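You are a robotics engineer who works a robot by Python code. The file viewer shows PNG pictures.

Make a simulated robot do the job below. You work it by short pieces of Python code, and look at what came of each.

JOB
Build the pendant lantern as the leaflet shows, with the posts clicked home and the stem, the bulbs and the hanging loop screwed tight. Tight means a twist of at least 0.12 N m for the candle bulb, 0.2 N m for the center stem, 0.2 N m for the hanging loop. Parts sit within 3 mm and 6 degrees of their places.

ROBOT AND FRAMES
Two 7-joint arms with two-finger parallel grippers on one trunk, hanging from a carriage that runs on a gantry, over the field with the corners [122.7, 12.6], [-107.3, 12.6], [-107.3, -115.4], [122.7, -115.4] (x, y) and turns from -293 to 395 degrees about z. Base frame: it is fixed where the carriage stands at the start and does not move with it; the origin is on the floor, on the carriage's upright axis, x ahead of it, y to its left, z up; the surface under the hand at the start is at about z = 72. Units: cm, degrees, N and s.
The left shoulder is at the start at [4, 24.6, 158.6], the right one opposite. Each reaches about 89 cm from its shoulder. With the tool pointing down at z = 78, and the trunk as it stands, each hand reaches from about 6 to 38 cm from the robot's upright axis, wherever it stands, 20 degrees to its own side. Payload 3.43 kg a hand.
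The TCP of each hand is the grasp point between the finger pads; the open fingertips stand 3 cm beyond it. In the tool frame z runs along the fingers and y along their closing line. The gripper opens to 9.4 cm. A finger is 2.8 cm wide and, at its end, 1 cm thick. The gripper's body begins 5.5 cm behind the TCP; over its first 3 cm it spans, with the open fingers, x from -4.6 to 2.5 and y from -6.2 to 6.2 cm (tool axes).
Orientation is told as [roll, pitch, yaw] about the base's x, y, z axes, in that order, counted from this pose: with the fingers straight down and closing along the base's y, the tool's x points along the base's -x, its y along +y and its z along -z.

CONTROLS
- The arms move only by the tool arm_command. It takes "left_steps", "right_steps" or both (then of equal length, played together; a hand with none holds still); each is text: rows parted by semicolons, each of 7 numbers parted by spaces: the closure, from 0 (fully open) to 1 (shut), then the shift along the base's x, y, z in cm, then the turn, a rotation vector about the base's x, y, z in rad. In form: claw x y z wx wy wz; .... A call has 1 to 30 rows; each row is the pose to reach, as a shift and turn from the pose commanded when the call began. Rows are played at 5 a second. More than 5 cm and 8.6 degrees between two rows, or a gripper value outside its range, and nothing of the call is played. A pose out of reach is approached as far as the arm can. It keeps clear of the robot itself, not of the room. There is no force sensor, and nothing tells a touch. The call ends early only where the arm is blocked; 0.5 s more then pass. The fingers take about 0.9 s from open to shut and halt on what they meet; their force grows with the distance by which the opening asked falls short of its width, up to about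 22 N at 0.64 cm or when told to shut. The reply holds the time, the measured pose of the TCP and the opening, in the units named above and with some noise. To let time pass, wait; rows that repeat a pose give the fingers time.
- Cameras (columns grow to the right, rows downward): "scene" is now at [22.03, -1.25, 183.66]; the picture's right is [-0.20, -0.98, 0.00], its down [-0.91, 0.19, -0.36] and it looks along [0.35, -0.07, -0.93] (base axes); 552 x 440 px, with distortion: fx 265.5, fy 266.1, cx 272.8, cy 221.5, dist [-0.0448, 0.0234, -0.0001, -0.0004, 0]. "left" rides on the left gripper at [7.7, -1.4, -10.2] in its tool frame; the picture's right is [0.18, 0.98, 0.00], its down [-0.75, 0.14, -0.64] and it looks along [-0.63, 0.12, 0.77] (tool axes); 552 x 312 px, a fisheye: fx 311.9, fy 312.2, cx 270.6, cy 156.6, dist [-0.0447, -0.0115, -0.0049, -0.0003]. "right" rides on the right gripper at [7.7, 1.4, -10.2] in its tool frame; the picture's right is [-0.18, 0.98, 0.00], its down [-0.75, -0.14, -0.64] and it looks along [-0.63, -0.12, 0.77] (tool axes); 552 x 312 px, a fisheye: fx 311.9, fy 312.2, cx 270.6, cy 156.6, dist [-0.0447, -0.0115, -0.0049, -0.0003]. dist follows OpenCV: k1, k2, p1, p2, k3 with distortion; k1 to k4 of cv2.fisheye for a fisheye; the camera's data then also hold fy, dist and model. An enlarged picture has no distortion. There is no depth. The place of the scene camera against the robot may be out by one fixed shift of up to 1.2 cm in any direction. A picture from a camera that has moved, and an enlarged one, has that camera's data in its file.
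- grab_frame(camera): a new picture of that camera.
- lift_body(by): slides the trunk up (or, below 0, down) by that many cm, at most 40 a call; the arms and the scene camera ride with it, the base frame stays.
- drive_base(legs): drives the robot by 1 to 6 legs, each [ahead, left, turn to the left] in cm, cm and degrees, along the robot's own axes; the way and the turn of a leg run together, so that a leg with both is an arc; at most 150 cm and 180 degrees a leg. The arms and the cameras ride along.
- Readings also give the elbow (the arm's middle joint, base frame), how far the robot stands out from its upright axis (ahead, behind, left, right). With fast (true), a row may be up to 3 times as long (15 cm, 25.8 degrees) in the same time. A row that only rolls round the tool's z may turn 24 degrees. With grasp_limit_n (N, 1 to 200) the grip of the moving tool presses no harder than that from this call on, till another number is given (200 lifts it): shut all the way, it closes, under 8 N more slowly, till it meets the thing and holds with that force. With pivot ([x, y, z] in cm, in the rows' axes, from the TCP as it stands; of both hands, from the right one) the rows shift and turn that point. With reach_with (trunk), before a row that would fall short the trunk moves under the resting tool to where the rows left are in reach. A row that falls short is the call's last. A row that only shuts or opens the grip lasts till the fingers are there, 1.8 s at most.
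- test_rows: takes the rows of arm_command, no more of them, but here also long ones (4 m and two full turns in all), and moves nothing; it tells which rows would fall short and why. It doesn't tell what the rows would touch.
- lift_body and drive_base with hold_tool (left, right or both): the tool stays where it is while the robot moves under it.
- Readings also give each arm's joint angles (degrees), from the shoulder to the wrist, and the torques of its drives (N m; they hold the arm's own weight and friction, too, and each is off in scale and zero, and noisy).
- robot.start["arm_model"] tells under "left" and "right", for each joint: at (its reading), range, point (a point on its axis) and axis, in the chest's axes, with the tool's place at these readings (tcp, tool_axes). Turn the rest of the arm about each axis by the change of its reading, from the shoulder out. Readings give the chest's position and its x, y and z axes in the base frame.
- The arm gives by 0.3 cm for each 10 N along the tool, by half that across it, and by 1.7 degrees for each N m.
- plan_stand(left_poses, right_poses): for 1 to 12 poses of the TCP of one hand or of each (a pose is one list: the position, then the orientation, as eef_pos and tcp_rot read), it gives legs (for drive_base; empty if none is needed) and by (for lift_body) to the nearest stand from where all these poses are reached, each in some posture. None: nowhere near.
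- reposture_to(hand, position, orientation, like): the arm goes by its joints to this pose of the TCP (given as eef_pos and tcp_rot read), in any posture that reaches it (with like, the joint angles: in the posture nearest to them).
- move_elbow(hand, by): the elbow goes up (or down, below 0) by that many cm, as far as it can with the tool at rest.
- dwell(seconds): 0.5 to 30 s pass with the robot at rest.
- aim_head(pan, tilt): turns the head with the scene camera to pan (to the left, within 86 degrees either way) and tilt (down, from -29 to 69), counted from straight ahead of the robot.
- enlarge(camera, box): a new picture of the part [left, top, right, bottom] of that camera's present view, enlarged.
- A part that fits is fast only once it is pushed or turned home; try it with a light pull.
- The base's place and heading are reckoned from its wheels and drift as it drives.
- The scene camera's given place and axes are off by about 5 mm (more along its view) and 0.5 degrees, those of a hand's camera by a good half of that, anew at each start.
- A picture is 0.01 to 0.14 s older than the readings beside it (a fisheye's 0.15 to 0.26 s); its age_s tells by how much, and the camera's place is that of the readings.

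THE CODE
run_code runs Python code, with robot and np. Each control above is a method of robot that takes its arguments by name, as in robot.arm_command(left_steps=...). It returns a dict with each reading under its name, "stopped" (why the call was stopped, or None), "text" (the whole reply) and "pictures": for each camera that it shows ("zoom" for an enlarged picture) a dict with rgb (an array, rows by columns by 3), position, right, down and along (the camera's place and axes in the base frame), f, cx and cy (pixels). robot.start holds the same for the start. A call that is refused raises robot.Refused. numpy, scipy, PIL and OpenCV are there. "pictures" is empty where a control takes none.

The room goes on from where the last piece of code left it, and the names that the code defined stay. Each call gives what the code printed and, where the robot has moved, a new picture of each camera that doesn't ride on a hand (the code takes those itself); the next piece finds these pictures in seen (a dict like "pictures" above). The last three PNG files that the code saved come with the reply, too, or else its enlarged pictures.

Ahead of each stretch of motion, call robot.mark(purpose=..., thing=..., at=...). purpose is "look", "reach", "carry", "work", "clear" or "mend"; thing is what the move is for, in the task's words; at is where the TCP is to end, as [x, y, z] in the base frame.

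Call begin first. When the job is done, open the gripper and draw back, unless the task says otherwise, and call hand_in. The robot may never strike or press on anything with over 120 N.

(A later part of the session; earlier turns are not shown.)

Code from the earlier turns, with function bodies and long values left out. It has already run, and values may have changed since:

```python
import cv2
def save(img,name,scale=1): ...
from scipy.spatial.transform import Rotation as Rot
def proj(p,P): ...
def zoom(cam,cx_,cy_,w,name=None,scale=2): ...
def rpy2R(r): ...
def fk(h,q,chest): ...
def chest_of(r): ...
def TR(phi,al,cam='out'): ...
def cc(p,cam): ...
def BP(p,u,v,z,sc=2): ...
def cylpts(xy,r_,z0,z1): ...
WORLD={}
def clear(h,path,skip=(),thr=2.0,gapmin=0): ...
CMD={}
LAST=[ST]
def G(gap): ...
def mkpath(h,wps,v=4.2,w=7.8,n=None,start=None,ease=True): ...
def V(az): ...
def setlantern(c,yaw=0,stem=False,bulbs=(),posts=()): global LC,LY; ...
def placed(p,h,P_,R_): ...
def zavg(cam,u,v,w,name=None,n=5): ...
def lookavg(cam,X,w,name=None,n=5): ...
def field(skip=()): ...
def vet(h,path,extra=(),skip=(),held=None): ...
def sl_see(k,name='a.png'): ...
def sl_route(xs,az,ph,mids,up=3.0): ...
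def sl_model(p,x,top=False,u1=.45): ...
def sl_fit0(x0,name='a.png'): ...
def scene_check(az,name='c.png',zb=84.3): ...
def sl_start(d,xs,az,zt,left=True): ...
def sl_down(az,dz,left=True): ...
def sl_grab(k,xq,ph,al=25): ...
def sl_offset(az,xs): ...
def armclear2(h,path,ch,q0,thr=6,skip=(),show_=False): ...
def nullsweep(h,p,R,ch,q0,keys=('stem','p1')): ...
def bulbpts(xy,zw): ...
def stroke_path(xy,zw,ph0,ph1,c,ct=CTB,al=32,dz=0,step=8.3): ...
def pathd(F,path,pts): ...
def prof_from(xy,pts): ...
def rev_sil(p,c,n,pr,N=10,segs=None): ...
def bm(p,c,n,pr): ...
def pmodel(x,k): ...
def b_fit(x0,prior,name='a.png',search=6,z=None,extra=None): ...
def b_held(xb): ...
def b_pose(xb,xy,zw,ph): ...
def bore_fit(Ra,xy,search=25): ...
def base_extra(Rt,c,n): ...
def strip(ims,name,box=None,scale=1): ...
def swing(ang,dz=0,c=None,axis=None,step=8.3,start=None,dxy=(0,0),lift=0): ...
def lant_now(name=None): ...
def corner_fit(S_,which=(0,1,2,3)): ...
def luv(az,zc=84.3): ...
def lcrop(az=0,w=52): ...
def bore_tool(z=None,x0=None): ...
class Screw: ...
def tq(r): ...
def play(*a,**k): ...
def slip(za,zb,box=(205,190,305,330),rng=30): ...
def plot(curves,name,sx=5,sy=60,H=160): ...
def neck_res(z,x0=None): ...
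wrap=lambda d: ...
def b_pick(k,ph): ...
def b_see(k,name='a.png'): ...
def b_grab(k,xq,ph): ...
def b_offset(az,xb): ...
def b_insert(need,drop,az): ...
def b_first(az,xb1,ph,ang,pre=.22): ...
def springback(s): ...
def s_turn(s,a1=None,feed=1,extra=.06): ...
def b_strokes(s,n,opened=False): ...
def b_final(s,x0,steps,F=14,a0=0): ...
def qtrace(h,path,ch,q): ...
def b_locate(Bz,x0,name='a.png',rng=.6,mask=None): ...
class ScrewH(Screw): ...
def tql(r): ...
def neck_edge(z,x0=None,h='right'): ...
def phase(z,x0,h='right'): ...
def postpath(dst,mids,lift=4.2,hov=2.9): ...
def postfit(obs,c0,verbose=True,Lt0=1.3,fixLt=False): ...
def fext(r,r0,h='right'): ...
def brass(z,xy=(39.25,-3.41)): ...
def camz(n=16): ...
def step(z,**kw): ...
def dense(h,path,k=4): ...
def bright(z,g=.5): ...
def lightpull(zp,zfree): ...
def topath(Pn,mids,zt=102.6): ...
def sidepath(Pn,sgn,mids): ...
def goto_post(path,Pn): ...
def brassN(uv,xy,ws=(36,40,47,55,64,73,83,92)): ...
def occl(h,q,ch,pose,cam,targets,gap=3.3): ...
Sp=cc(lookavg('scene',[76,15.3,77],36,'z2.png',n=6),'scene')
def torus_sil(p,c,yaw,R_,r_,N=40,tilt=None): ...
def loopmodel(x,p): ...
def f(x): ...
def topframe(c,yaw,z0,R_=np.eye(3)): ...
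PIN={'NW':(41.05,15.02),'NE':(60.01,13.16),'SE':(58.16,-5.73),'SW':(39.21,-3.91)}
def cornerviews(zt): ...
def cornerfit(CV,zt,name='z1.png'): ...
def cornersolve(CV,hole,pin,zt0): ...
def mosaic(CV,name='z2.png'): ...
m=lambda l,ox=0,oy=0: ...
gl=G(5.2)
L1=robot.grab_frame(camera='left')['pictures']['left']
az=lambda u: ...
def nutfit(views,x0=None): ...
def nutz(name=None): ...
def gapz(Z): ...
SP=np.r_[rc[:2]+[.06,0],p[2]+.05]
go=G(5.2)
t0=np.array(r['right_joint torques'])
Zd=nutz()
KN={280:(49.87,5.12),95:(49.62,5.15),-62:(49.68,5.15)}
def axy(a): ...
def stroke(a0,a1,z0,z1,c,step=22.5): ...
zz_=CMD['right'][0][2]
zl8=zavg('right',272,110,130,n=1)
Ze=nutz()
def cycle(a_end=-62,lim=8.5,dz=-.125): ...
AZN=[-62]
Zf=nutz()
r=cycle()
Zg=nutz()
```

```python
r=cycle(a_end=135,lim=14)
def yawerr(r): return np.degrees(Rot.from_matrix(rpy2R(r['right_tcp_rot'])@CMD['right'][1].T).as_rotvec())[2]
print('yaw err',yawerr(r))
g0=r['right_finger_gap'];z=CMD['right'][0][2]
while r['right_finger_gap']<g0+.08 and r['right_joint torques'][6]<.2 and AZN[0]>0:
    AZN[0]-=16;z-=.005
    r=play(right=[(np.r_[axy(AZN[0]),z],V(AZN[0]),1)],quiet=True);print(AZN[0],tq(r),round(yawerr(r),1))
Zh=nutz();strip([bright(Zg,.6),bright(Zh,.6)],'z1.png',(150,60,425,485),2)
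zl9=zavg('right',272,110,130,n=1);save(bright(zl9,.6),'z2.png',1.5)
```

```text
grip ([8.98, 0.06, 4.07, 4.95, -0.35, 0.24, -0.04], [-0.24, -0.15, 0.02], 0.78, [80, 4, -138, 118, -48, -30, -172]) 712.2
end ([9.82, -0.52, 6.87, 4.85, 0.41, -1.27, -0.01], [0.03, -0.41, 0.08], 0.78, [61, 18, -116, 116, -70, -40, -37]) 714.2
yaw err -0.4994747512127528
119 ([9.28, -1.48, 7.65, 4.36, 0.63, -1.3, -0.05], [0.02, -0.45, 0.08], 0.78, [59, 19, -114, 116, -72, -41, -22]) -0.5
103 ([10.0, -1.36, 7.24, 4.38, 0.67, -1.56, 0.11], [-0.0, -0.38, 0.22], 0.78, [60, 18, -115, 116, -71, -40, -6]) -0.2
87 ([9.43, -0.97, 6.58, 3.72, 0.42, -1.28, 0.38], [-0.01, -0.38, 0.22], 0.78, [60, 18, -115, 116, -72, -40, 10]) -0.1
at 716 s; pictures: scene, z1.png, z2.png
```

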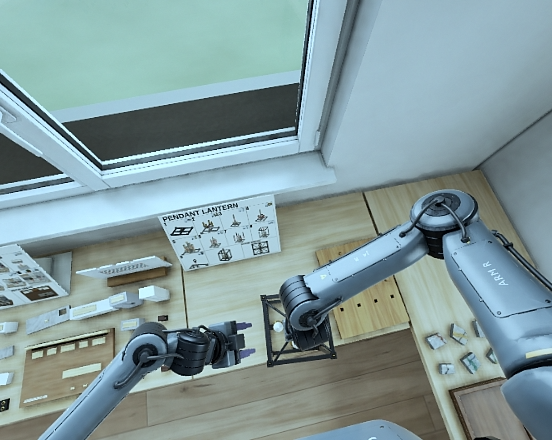

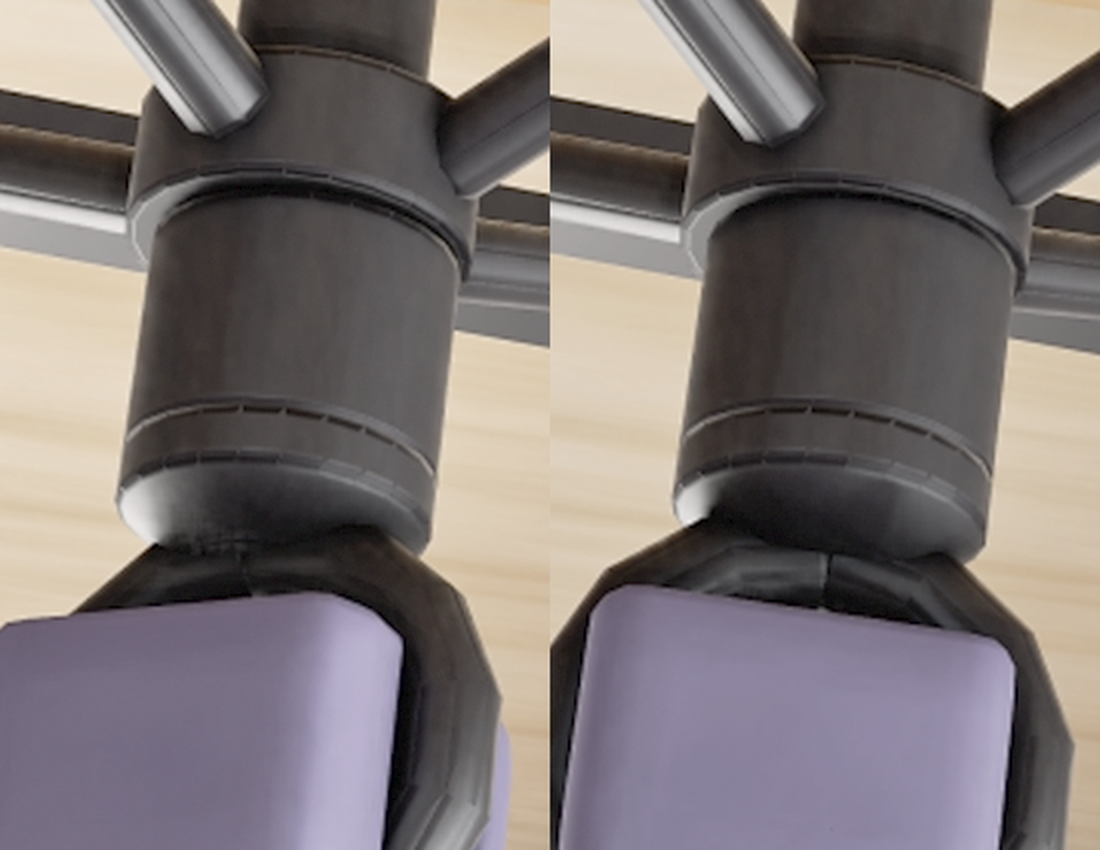

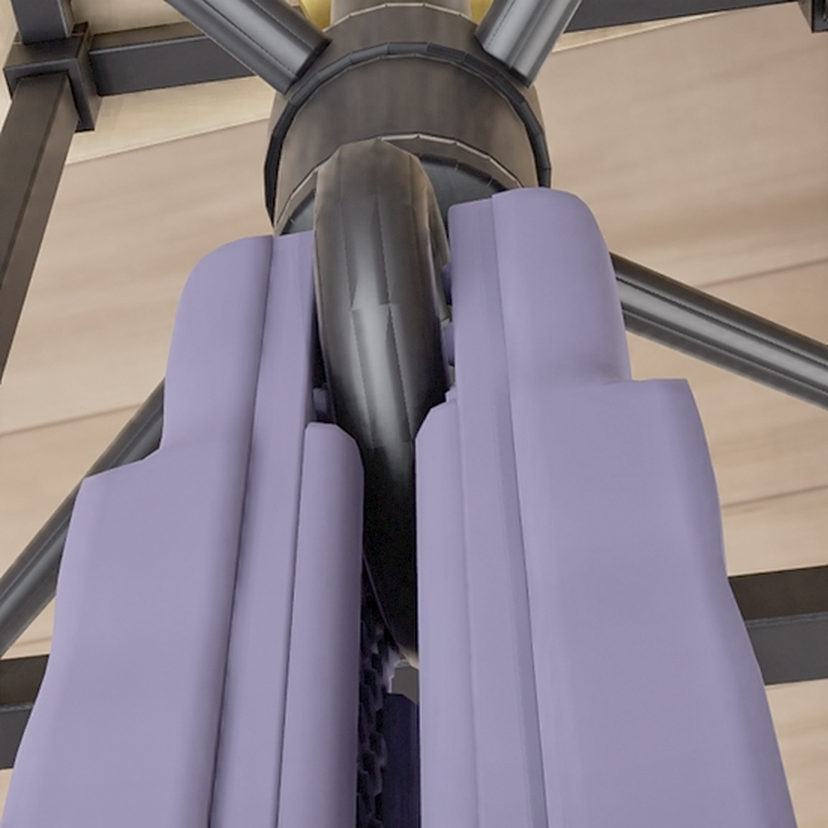

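```python
T=[r['right_joint torques']]+[robot.dwell(seconds=.5)['right_joint torques'] for _ in range(3)];print(np.array(T),np.mean(T,0).round(2))
strip([bright(Zg,.6),bright(Zh,.6)],'z1.png',None,1.3)
S3=cc(lookavg('scene',np.r_[LC,90],100,'z2.png',n=4),'scene')
```

```text
[[ 9.43 -0.97  6.58  3.72  0.42 -1.28  0.38]
 [ 9.11 -0.52  6.74  3.98  0.44 -1.29  0.26]
 [ 9.34 -0.18  6.52  4.09  0.46 -1.26  0.27]
 [ 9.39 -0.78  6.76  4.06  0.49 -1.33  0.22]] [ 9.32 -0.61  6.65  3.96  0.45 -1.29  0.28]
at 717 s; pictures: scene, z1.png, z2.png
```

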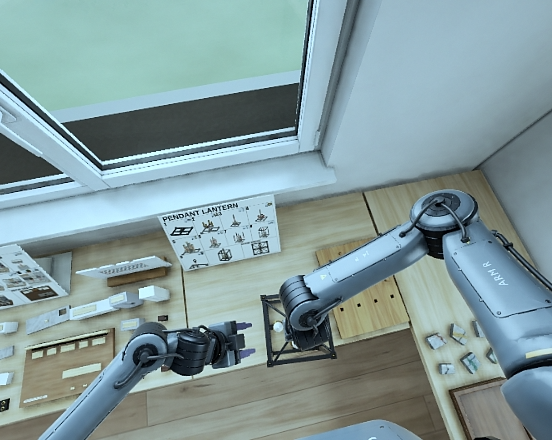

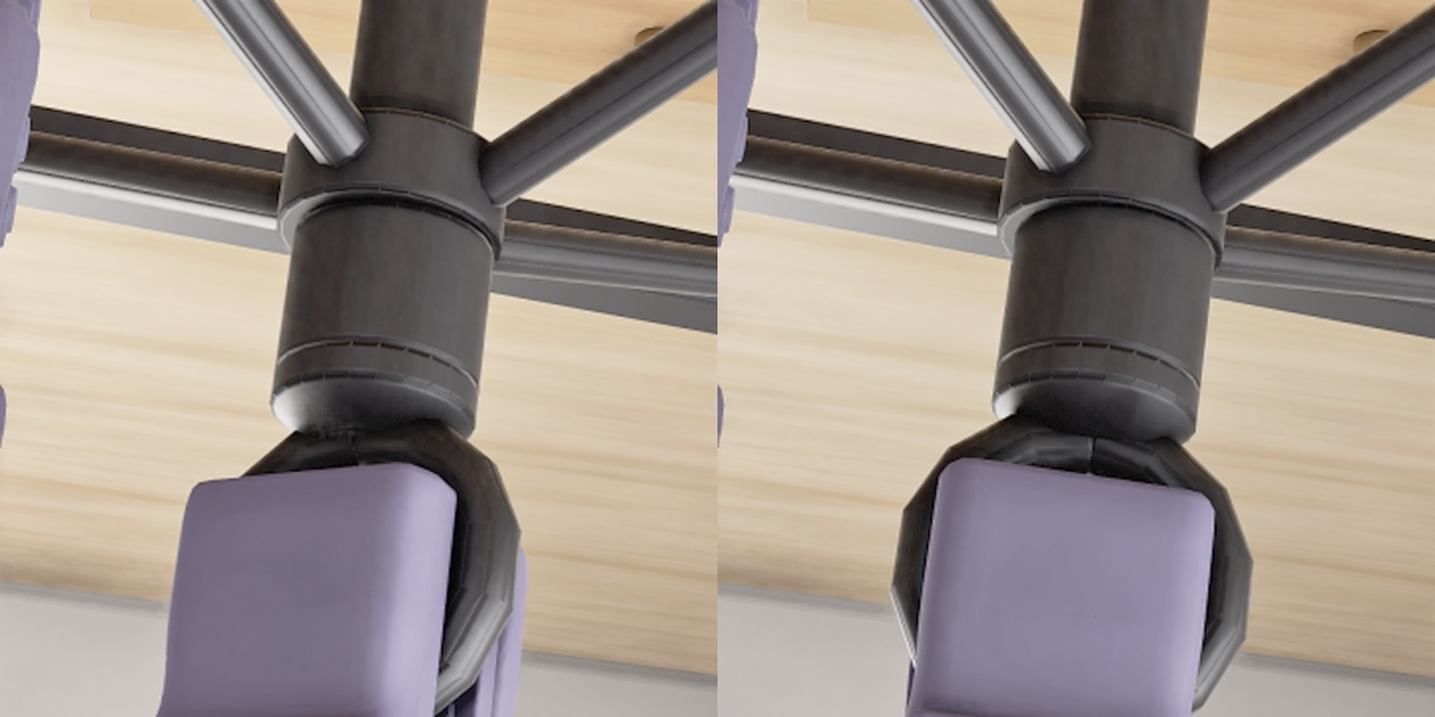

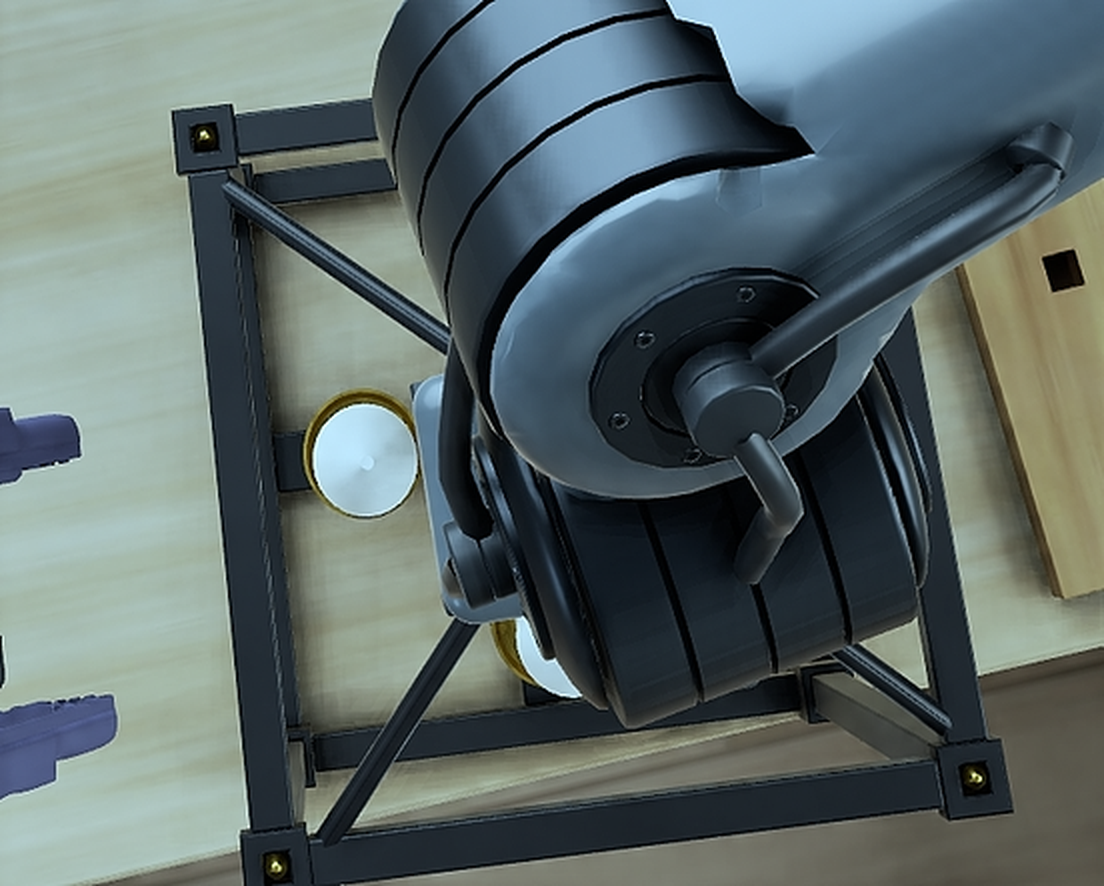

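```python
AZN[0]-=6
r=play(right=[(CMD['right'][0],V(AZN[0]),1)],quiet=True);print(AZN[0],tq(r),round(yawerr(r),1))
T=[r['right_joint torques']]+[robot.dwell(seconds=.5)['right_joint torques'] for _ in range(2)];print(np.array(T)[:,6],np.mean(T,0).round(2))
zl10=zavg('right',272,110,130,n=1);strip([bright(zl9,.6),bright(zl10,.6)],'z2.png',(130,0,420,450),2)
```

```text
81 ([8.72, -0.61, 6.67, 3.58, 0.62, -1.26, 0.36], [-0.02, -0.38, 0.22], 0.79, [59, 19, -114, 116, -72, -41, 15]) 0.4
[0.36 0.38 0.29] [ 9.19 -0.65  6.77  3.88  0.62 -1.19  0.34]
at 719 s; pictures: scene, z2.png
```

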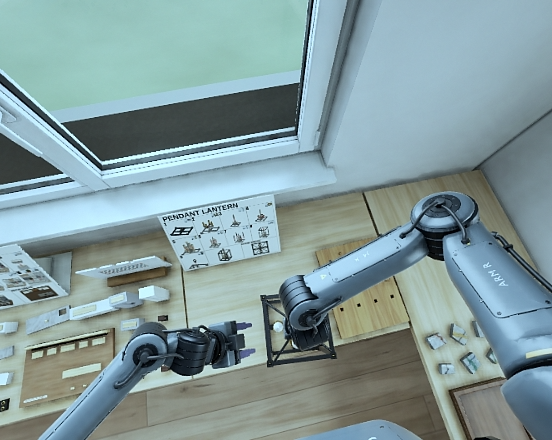

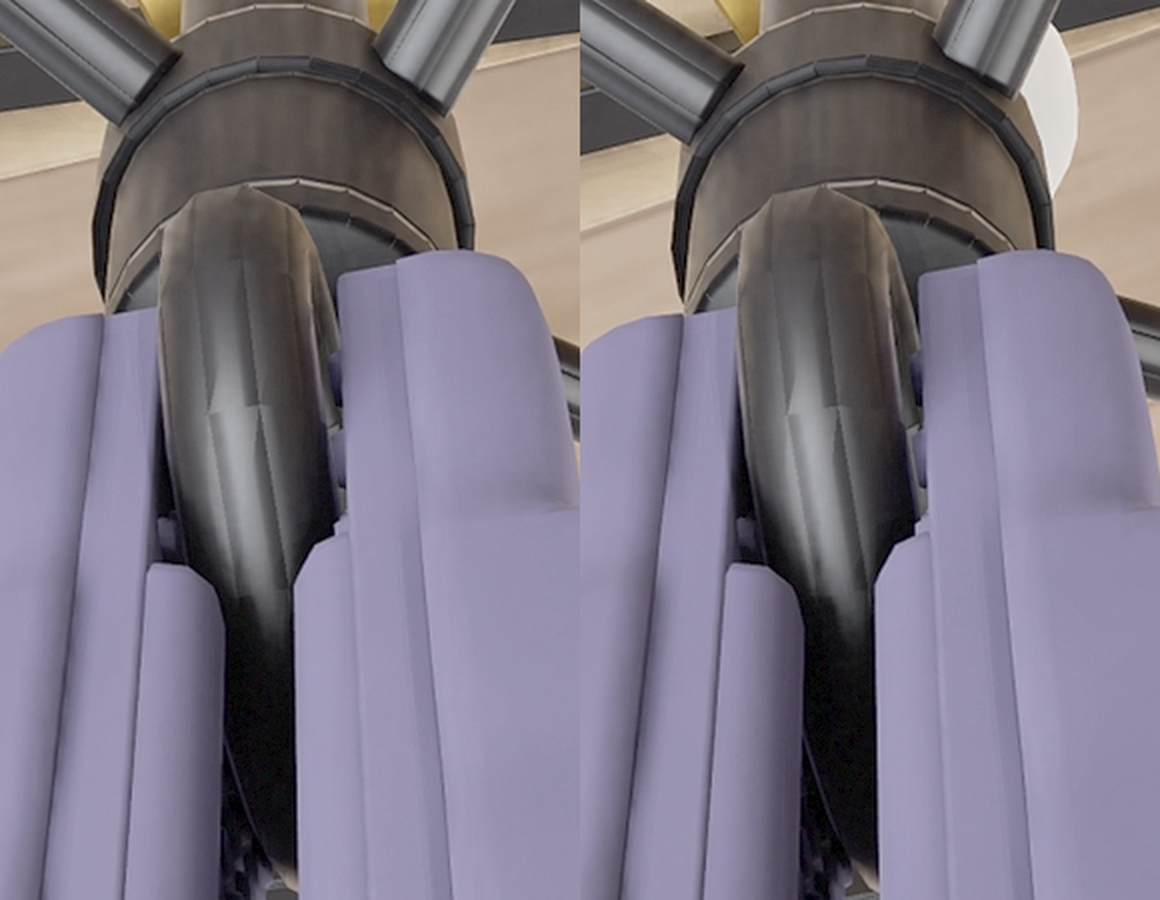

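```python
WORLD['loop']=np.r_[cylpts(SP,1.15,102.4,104.4),torus_sil(Sp,np.r_[SP[:2],106.2],81,2.0,0.01)[0]]
p,R,c=CMD['right'];g=G(3.4);RE=TR(15,8);PE=np.array([76,7.5,103.])
up=[(p+[0,0,1.6],R,g),(p+[.3,0,4.4],R,g)]
mid=Rot.from_rotvec(Rot.from_matrix(RE@R.T).as_rotvec()*.25).as_matrix()@R
pr=up+mkpath('right',[([55,5.6,114],mid,g),(PE,RE,g)],start=up[-1],w=8.1)
pl=mkpath('left',[([24.5,5,104],TR(178,18),gl)],n=len(pr))
print(vet('right',pr),clear('right',dense('right',pr)[8:],thr=4),vet('left',pl));print(np.array([q[0] for q in pr]).round(1).tolist())
print(qtrace('right',pr,chest_of(LAST[0]),LAST[0]['right_joint angles']).round()[::3]);print(qtrace('left',pl,chest_of(LAST[0]),LAST[0]['left_joint angles']).round()[::3])
a=robot.grab_frame(camera='right')['pictures']['right']
for h,pic,pose in(('right',a,pr[-1]),('left',L1,pl[-1])):
    Pv=placed(pic,h,pose[0],pose[1]);print(h,{k:proj(Pv,np.r_[np.array(v)+[0,.4],74.35]).round().tolist() for k,v in PIN.items()})
```

```text
12 rows {'loop': (1.67, 't2', 0)} ({}, [59.0, 67.0, -122.0, 110.0, -31.0, -21.0, 14.0], 0.0) 
every row is in reach
12 rows {} ({}, [-7.0, 50.0, -43.0, 115.0, -50.0, -40.0, 14.0], 0.0) 
every row is in reach
True {'loop': (2.26, 't2', 1)} True
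[[49.6, 5.2, 110.3], [49.9, 5.2, 113.1], [51.0, 5.2, 113.5], [53.3, 5.4, 113.9], [55.9, 5.7, 114.0], [58.7, 5.9, 113.5], [61.6, 6.2, 112.5], [64.8, 6.5, 111.0], [68.1, 6.8, 109.0], [71.3, 7.1, 106.7], [74.5, 7.4, 104.3], [76.0, 7.5, 103.0]]
[[  64.   17. -117.  119.  -71.  -38.   19.]
 [  73.   24. -120.  128.  -67.  -34.   31.]
 [  71.   47. -122.  130.  -56.  -35.   27.]
 [  64.   64. -123.  119.  -38.  -28.   15.]]
[[ -4.  42. -44. 123. -59. -41.  25.]
 [ -5.  45. -44. 121. -57. -41.  22.]
 [ -6.  47. -44. 119. -54. -41.  19.]
 [ -7.  49. -44. 117. -52. -40.  16.]]
right {'NW': [209.0, 164.0], 'NE': [214.0, 77.0], 'SE': [341.0, 94.0], 'SW': [309.0, 173.0]}
left {'NW': [335.0, 53.0], 'NE': [297.0, 127.0], 'SE': [199.0, 108.0], 'SW': [208.0, 25.0]}
at 719 s; pictures: scene
```

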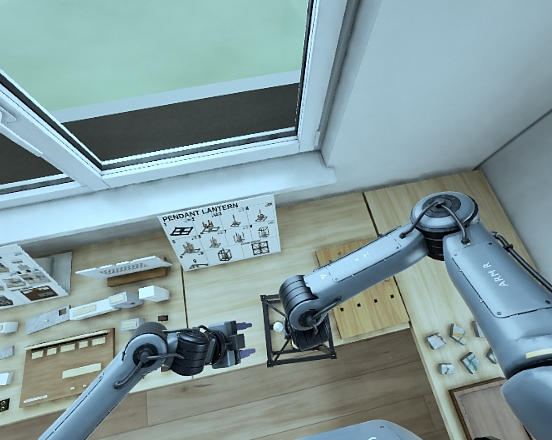

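```python
RE=TR(15,17);PE=np.array([75,7.5,103.])
mid=Rot.from_rotvec(Rot.from_matrix(RE@R.T).as_rotvec()*.25).as_matrix()@R
pr=up+mkpath('right',[([55,5.6,114],mid,g),(PE,RE,g)],start=up[-1],w=8.1)
pl=mkpath('left',[([24.5,5,104],TR(178,18),gl)],n=len(pr))
Q=qtrace('right',pr,chest_of(LAST[0]),LAST[0]['right_joint angles']);print([fk('right',q,chest_of(LAST[0]))[2][3].round().tolist() for q in Q[::3]],Q[-1].round())
assert vet('right',pr) and vet('left',pl)
robot.mark(purpose='clear',thing='hanging loop',at=PE.tolist())
r=play(right=[(p,R,g)],quiet=True);print(tq(r));assert r['right_finger_gap']>3
r=play(left=pl,right=pr,quiet=True);print(tql(r),tq(r))
L1=robot.grab_frame(camera='left')['pictures']['left'];a=robot.grab_frame(camera='right')['pictures']['right'];save(np.concatenate([L1['rgb'],a['rgb']],0),'l.png',2)
S4=cc(lookavg('scene',np.r_[LC,92],104,'z2.png',n=6),'scene')
F_={k:lookavg(h,np.r_[np.array(PIN[k])+[0,.1],74.4],26,n=5) for k,h in(('NW','left'),('NE','right'),('SW','left'),('SE','right'))}
save(np.concatenate([np.concatenate([bright(F_[k],.55) for k in ks],1) for ks in(('NW','NE'),('SW','SE'))],0),'z1.png')
```

```text
[[75.0, 18.0, 145.0], [79.0, 18.0, 149.0], [91.0, 10.0, 151.0], [97.0, 2.0, 152.0]] [  57.   68. -119.  107.  -29.   -9.   11.]
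12 rows {'loop': (1.67, 't2', 0)} ({}, [57.0, 68.0, -119.0, 107.0, -29.0, -9.0, 11.0], 0.0) 
every row is in reach
12 rows {} ({}, [-7.0, 50.0, -43.0, 115.0, -50.0, -40.0, 14.0], 0.0) 
every row is in reach
([8.35, -0.38, 5.26, 5.91, 0.09, -0.16, -0.11], [-0.16, -0.31, 0.03], 3.41, [59, 18, -114, 116, -72, -41, 16])
["left joints allow a turn about the tool's z of: [200.0, -190.0]", "right joints allow a turn about the tool's z of: [160.0, -190.0]"]
([4.8, 5.03, 2.32, 5.27, 0.2, 0.2, 0.12], [-0.14, -0.19, -0.03], 5.22, [-8, 50, -43, 115, -51, -40, 14]) ([4.68, 5.74, 4.35, 4.33, 0.12, 0.35, -0.07], [0.05, -0.4, 0.11], 3.41, [50, 70, -111, 107, -32, -10, 9])
at 723 s; pictures: scene, l.png, z2.png, z1.png
```

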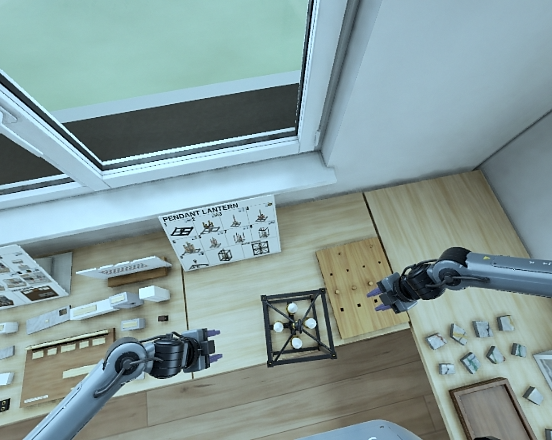

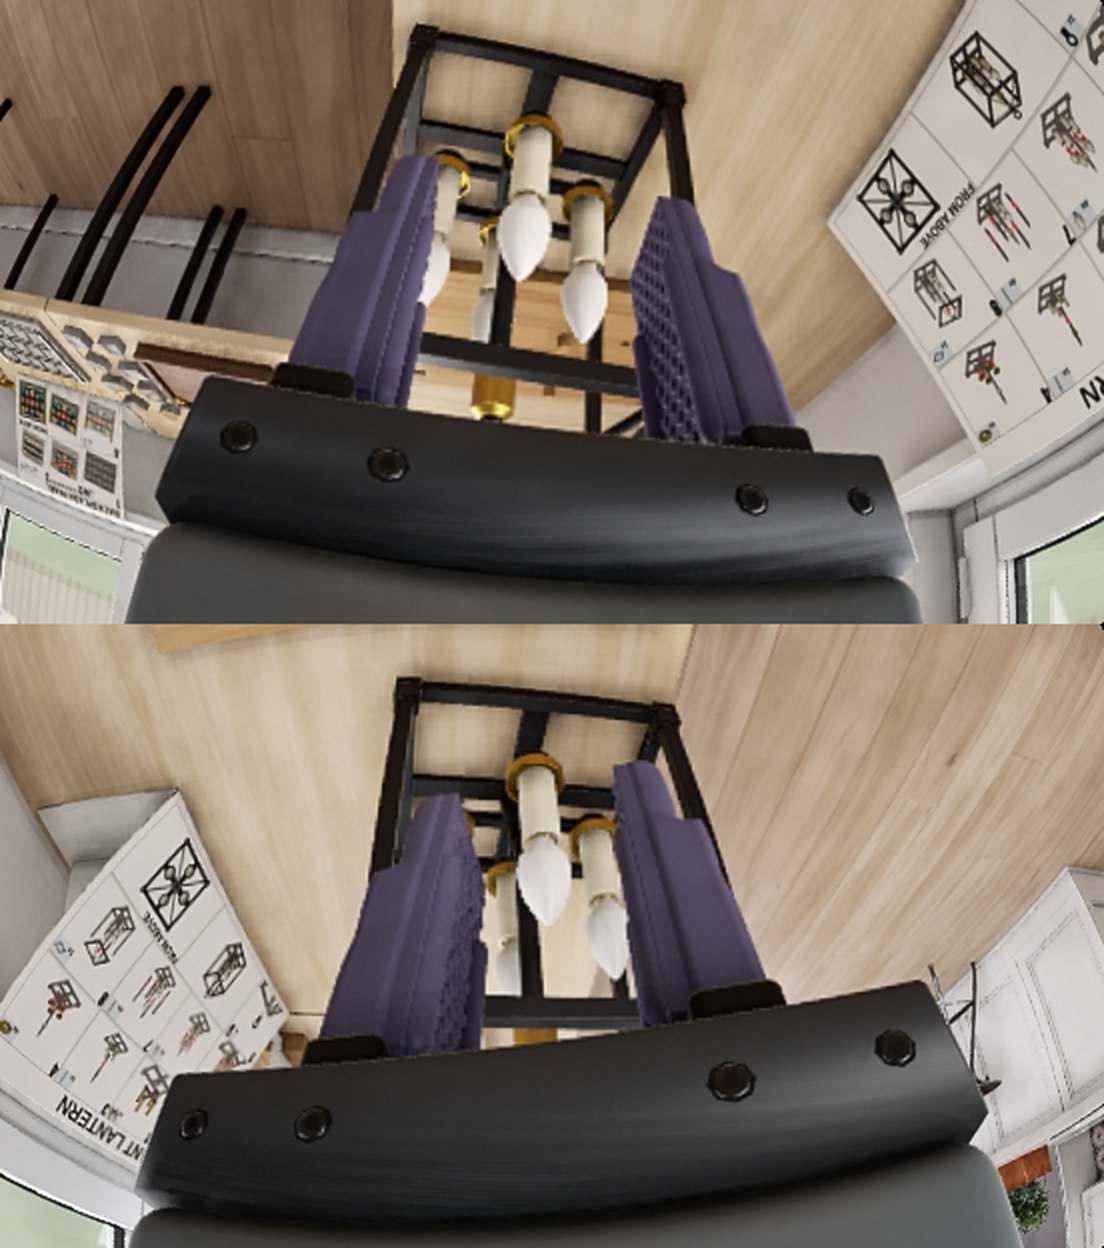

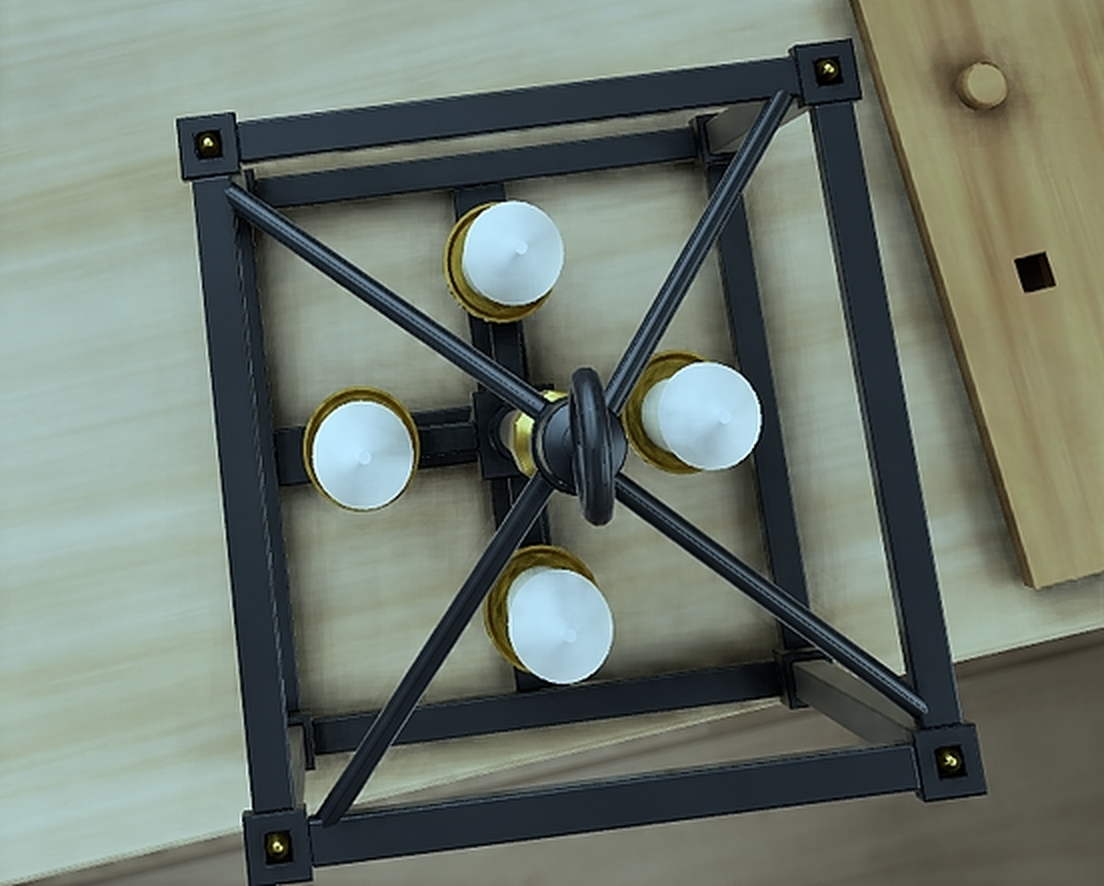

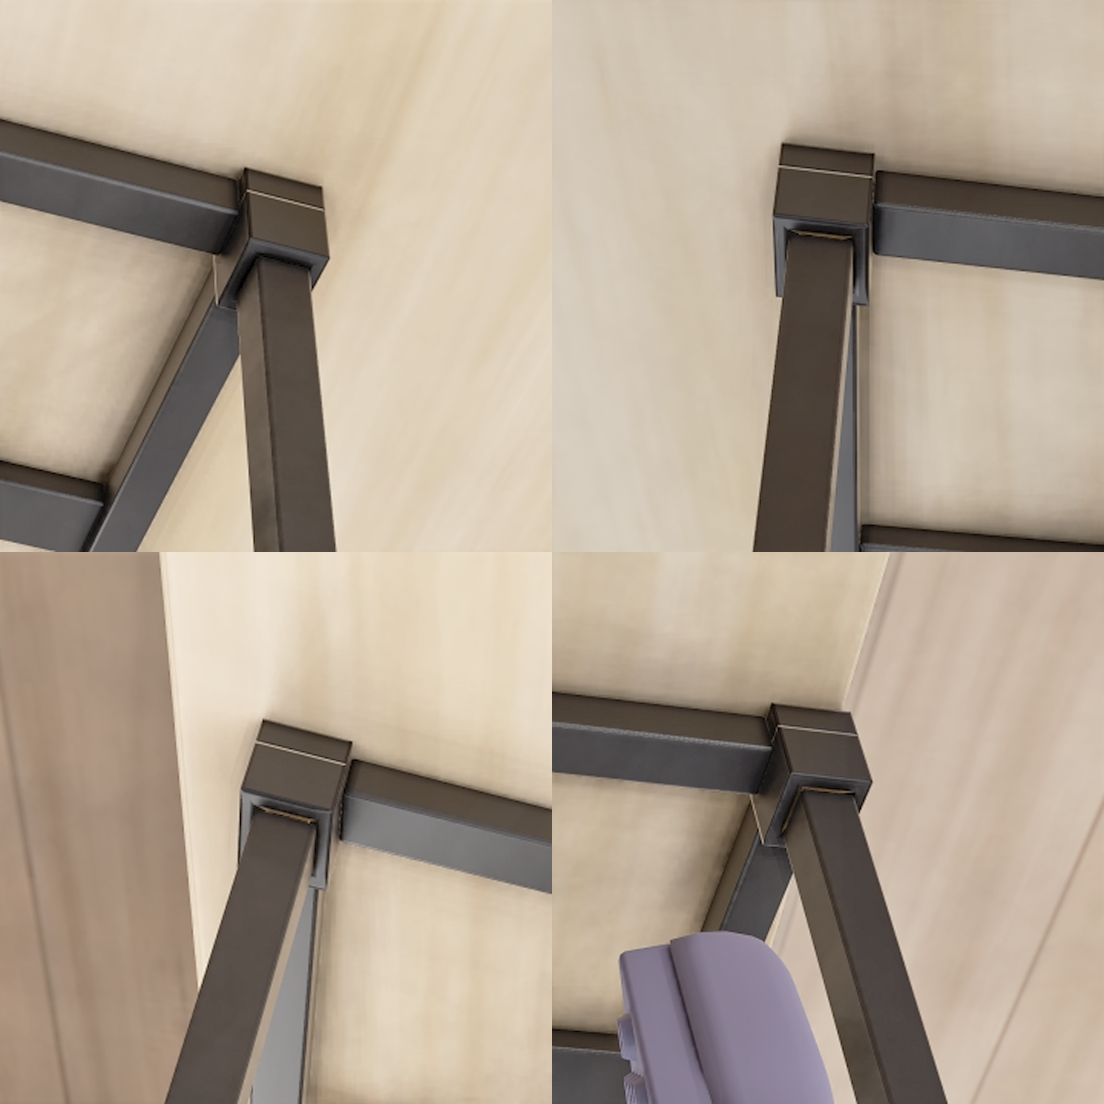

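```python
ctr=dict(NW=(278,265),NE=(268,238),SW=(288,262),SE=(268,245))
cr={k:cv2.resize(bright(F_[k],.55)[ctr[k][1]-55:ctr[k][1]+55,ctr[k][0]-55:ctr[k][0]+55],None,fx=5,fy=5,interpolation=cv2.INTER_CUBIC) for k in ctr}
save(np.concatenate([np.concatenate([cr[k] for k in ks],1) for ks in(('NW','NE'),('SW','SE'))],0),'z1.png')
a=zoom('left',265,110,130);b=zoom('right',275,115,130);save(np.concatenate([a['rgb'][::-1,::-1],b['rgb'][::-1,::-1]],1),'z2.png',1.4)
c_=zoom('left',472,72,110);save(c_['rgb'][::-1,::-1].copy(),'z3.png',1.6)
Pn={k:BP(S4,*v,98.2) for k,v in dict(NW=(208,143),NE=(829,69),SE=(951,762),SW=(277,847)).items()};print(np.mean(list(Pn.values()),0).round(2),{k:v[:2].round(2).tolist() for k,v in Pn.items()})
```

```text
[49.64  4.62 98.2 ] {'NW': [41.08, 15.02], 'NE': [60.03, 13.18], 'SE': [58.19, -5.79], 'SW': [39.24, -3.92]}
at 723 s; pictures: z1.png, z2.png, z3.png
```

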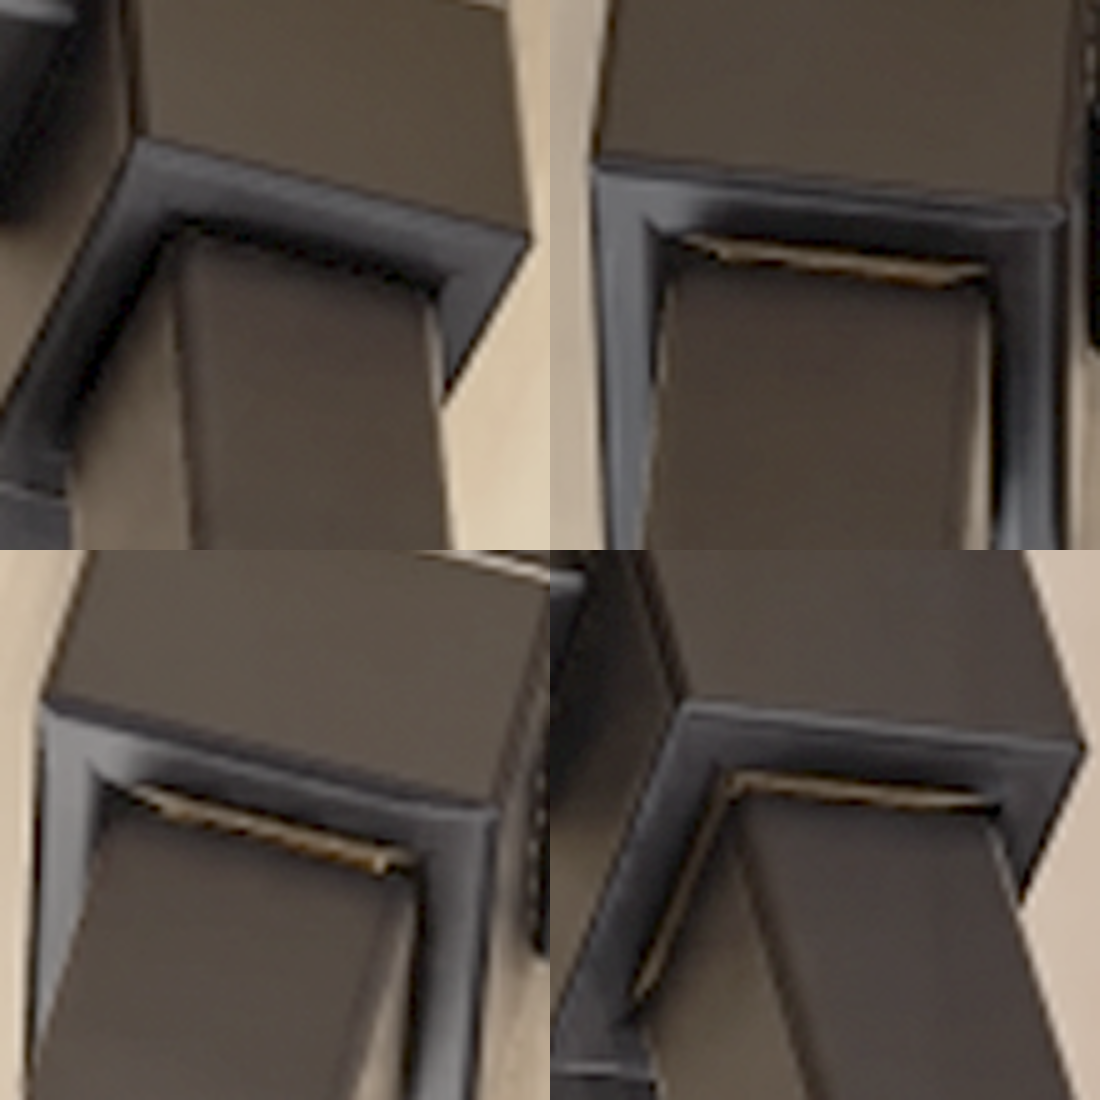

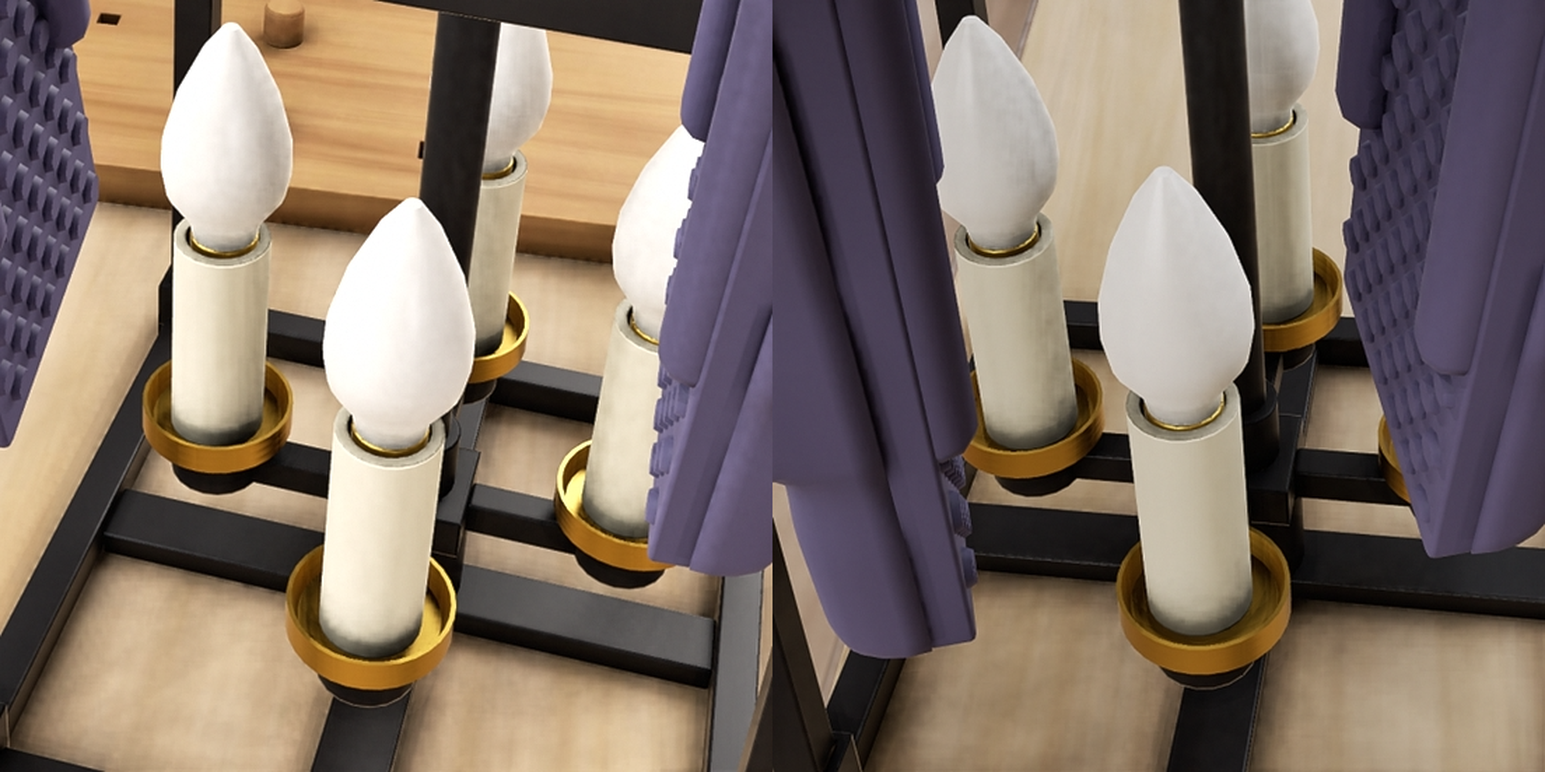

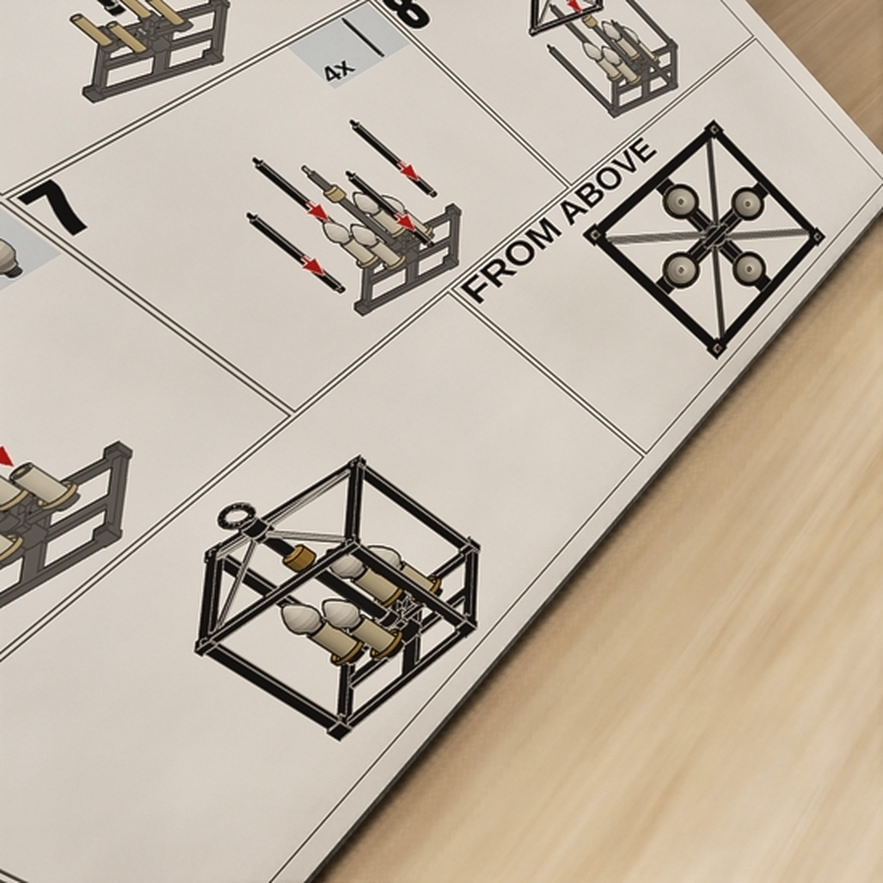

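Request:
hand_in()

```text
Handed in.
```

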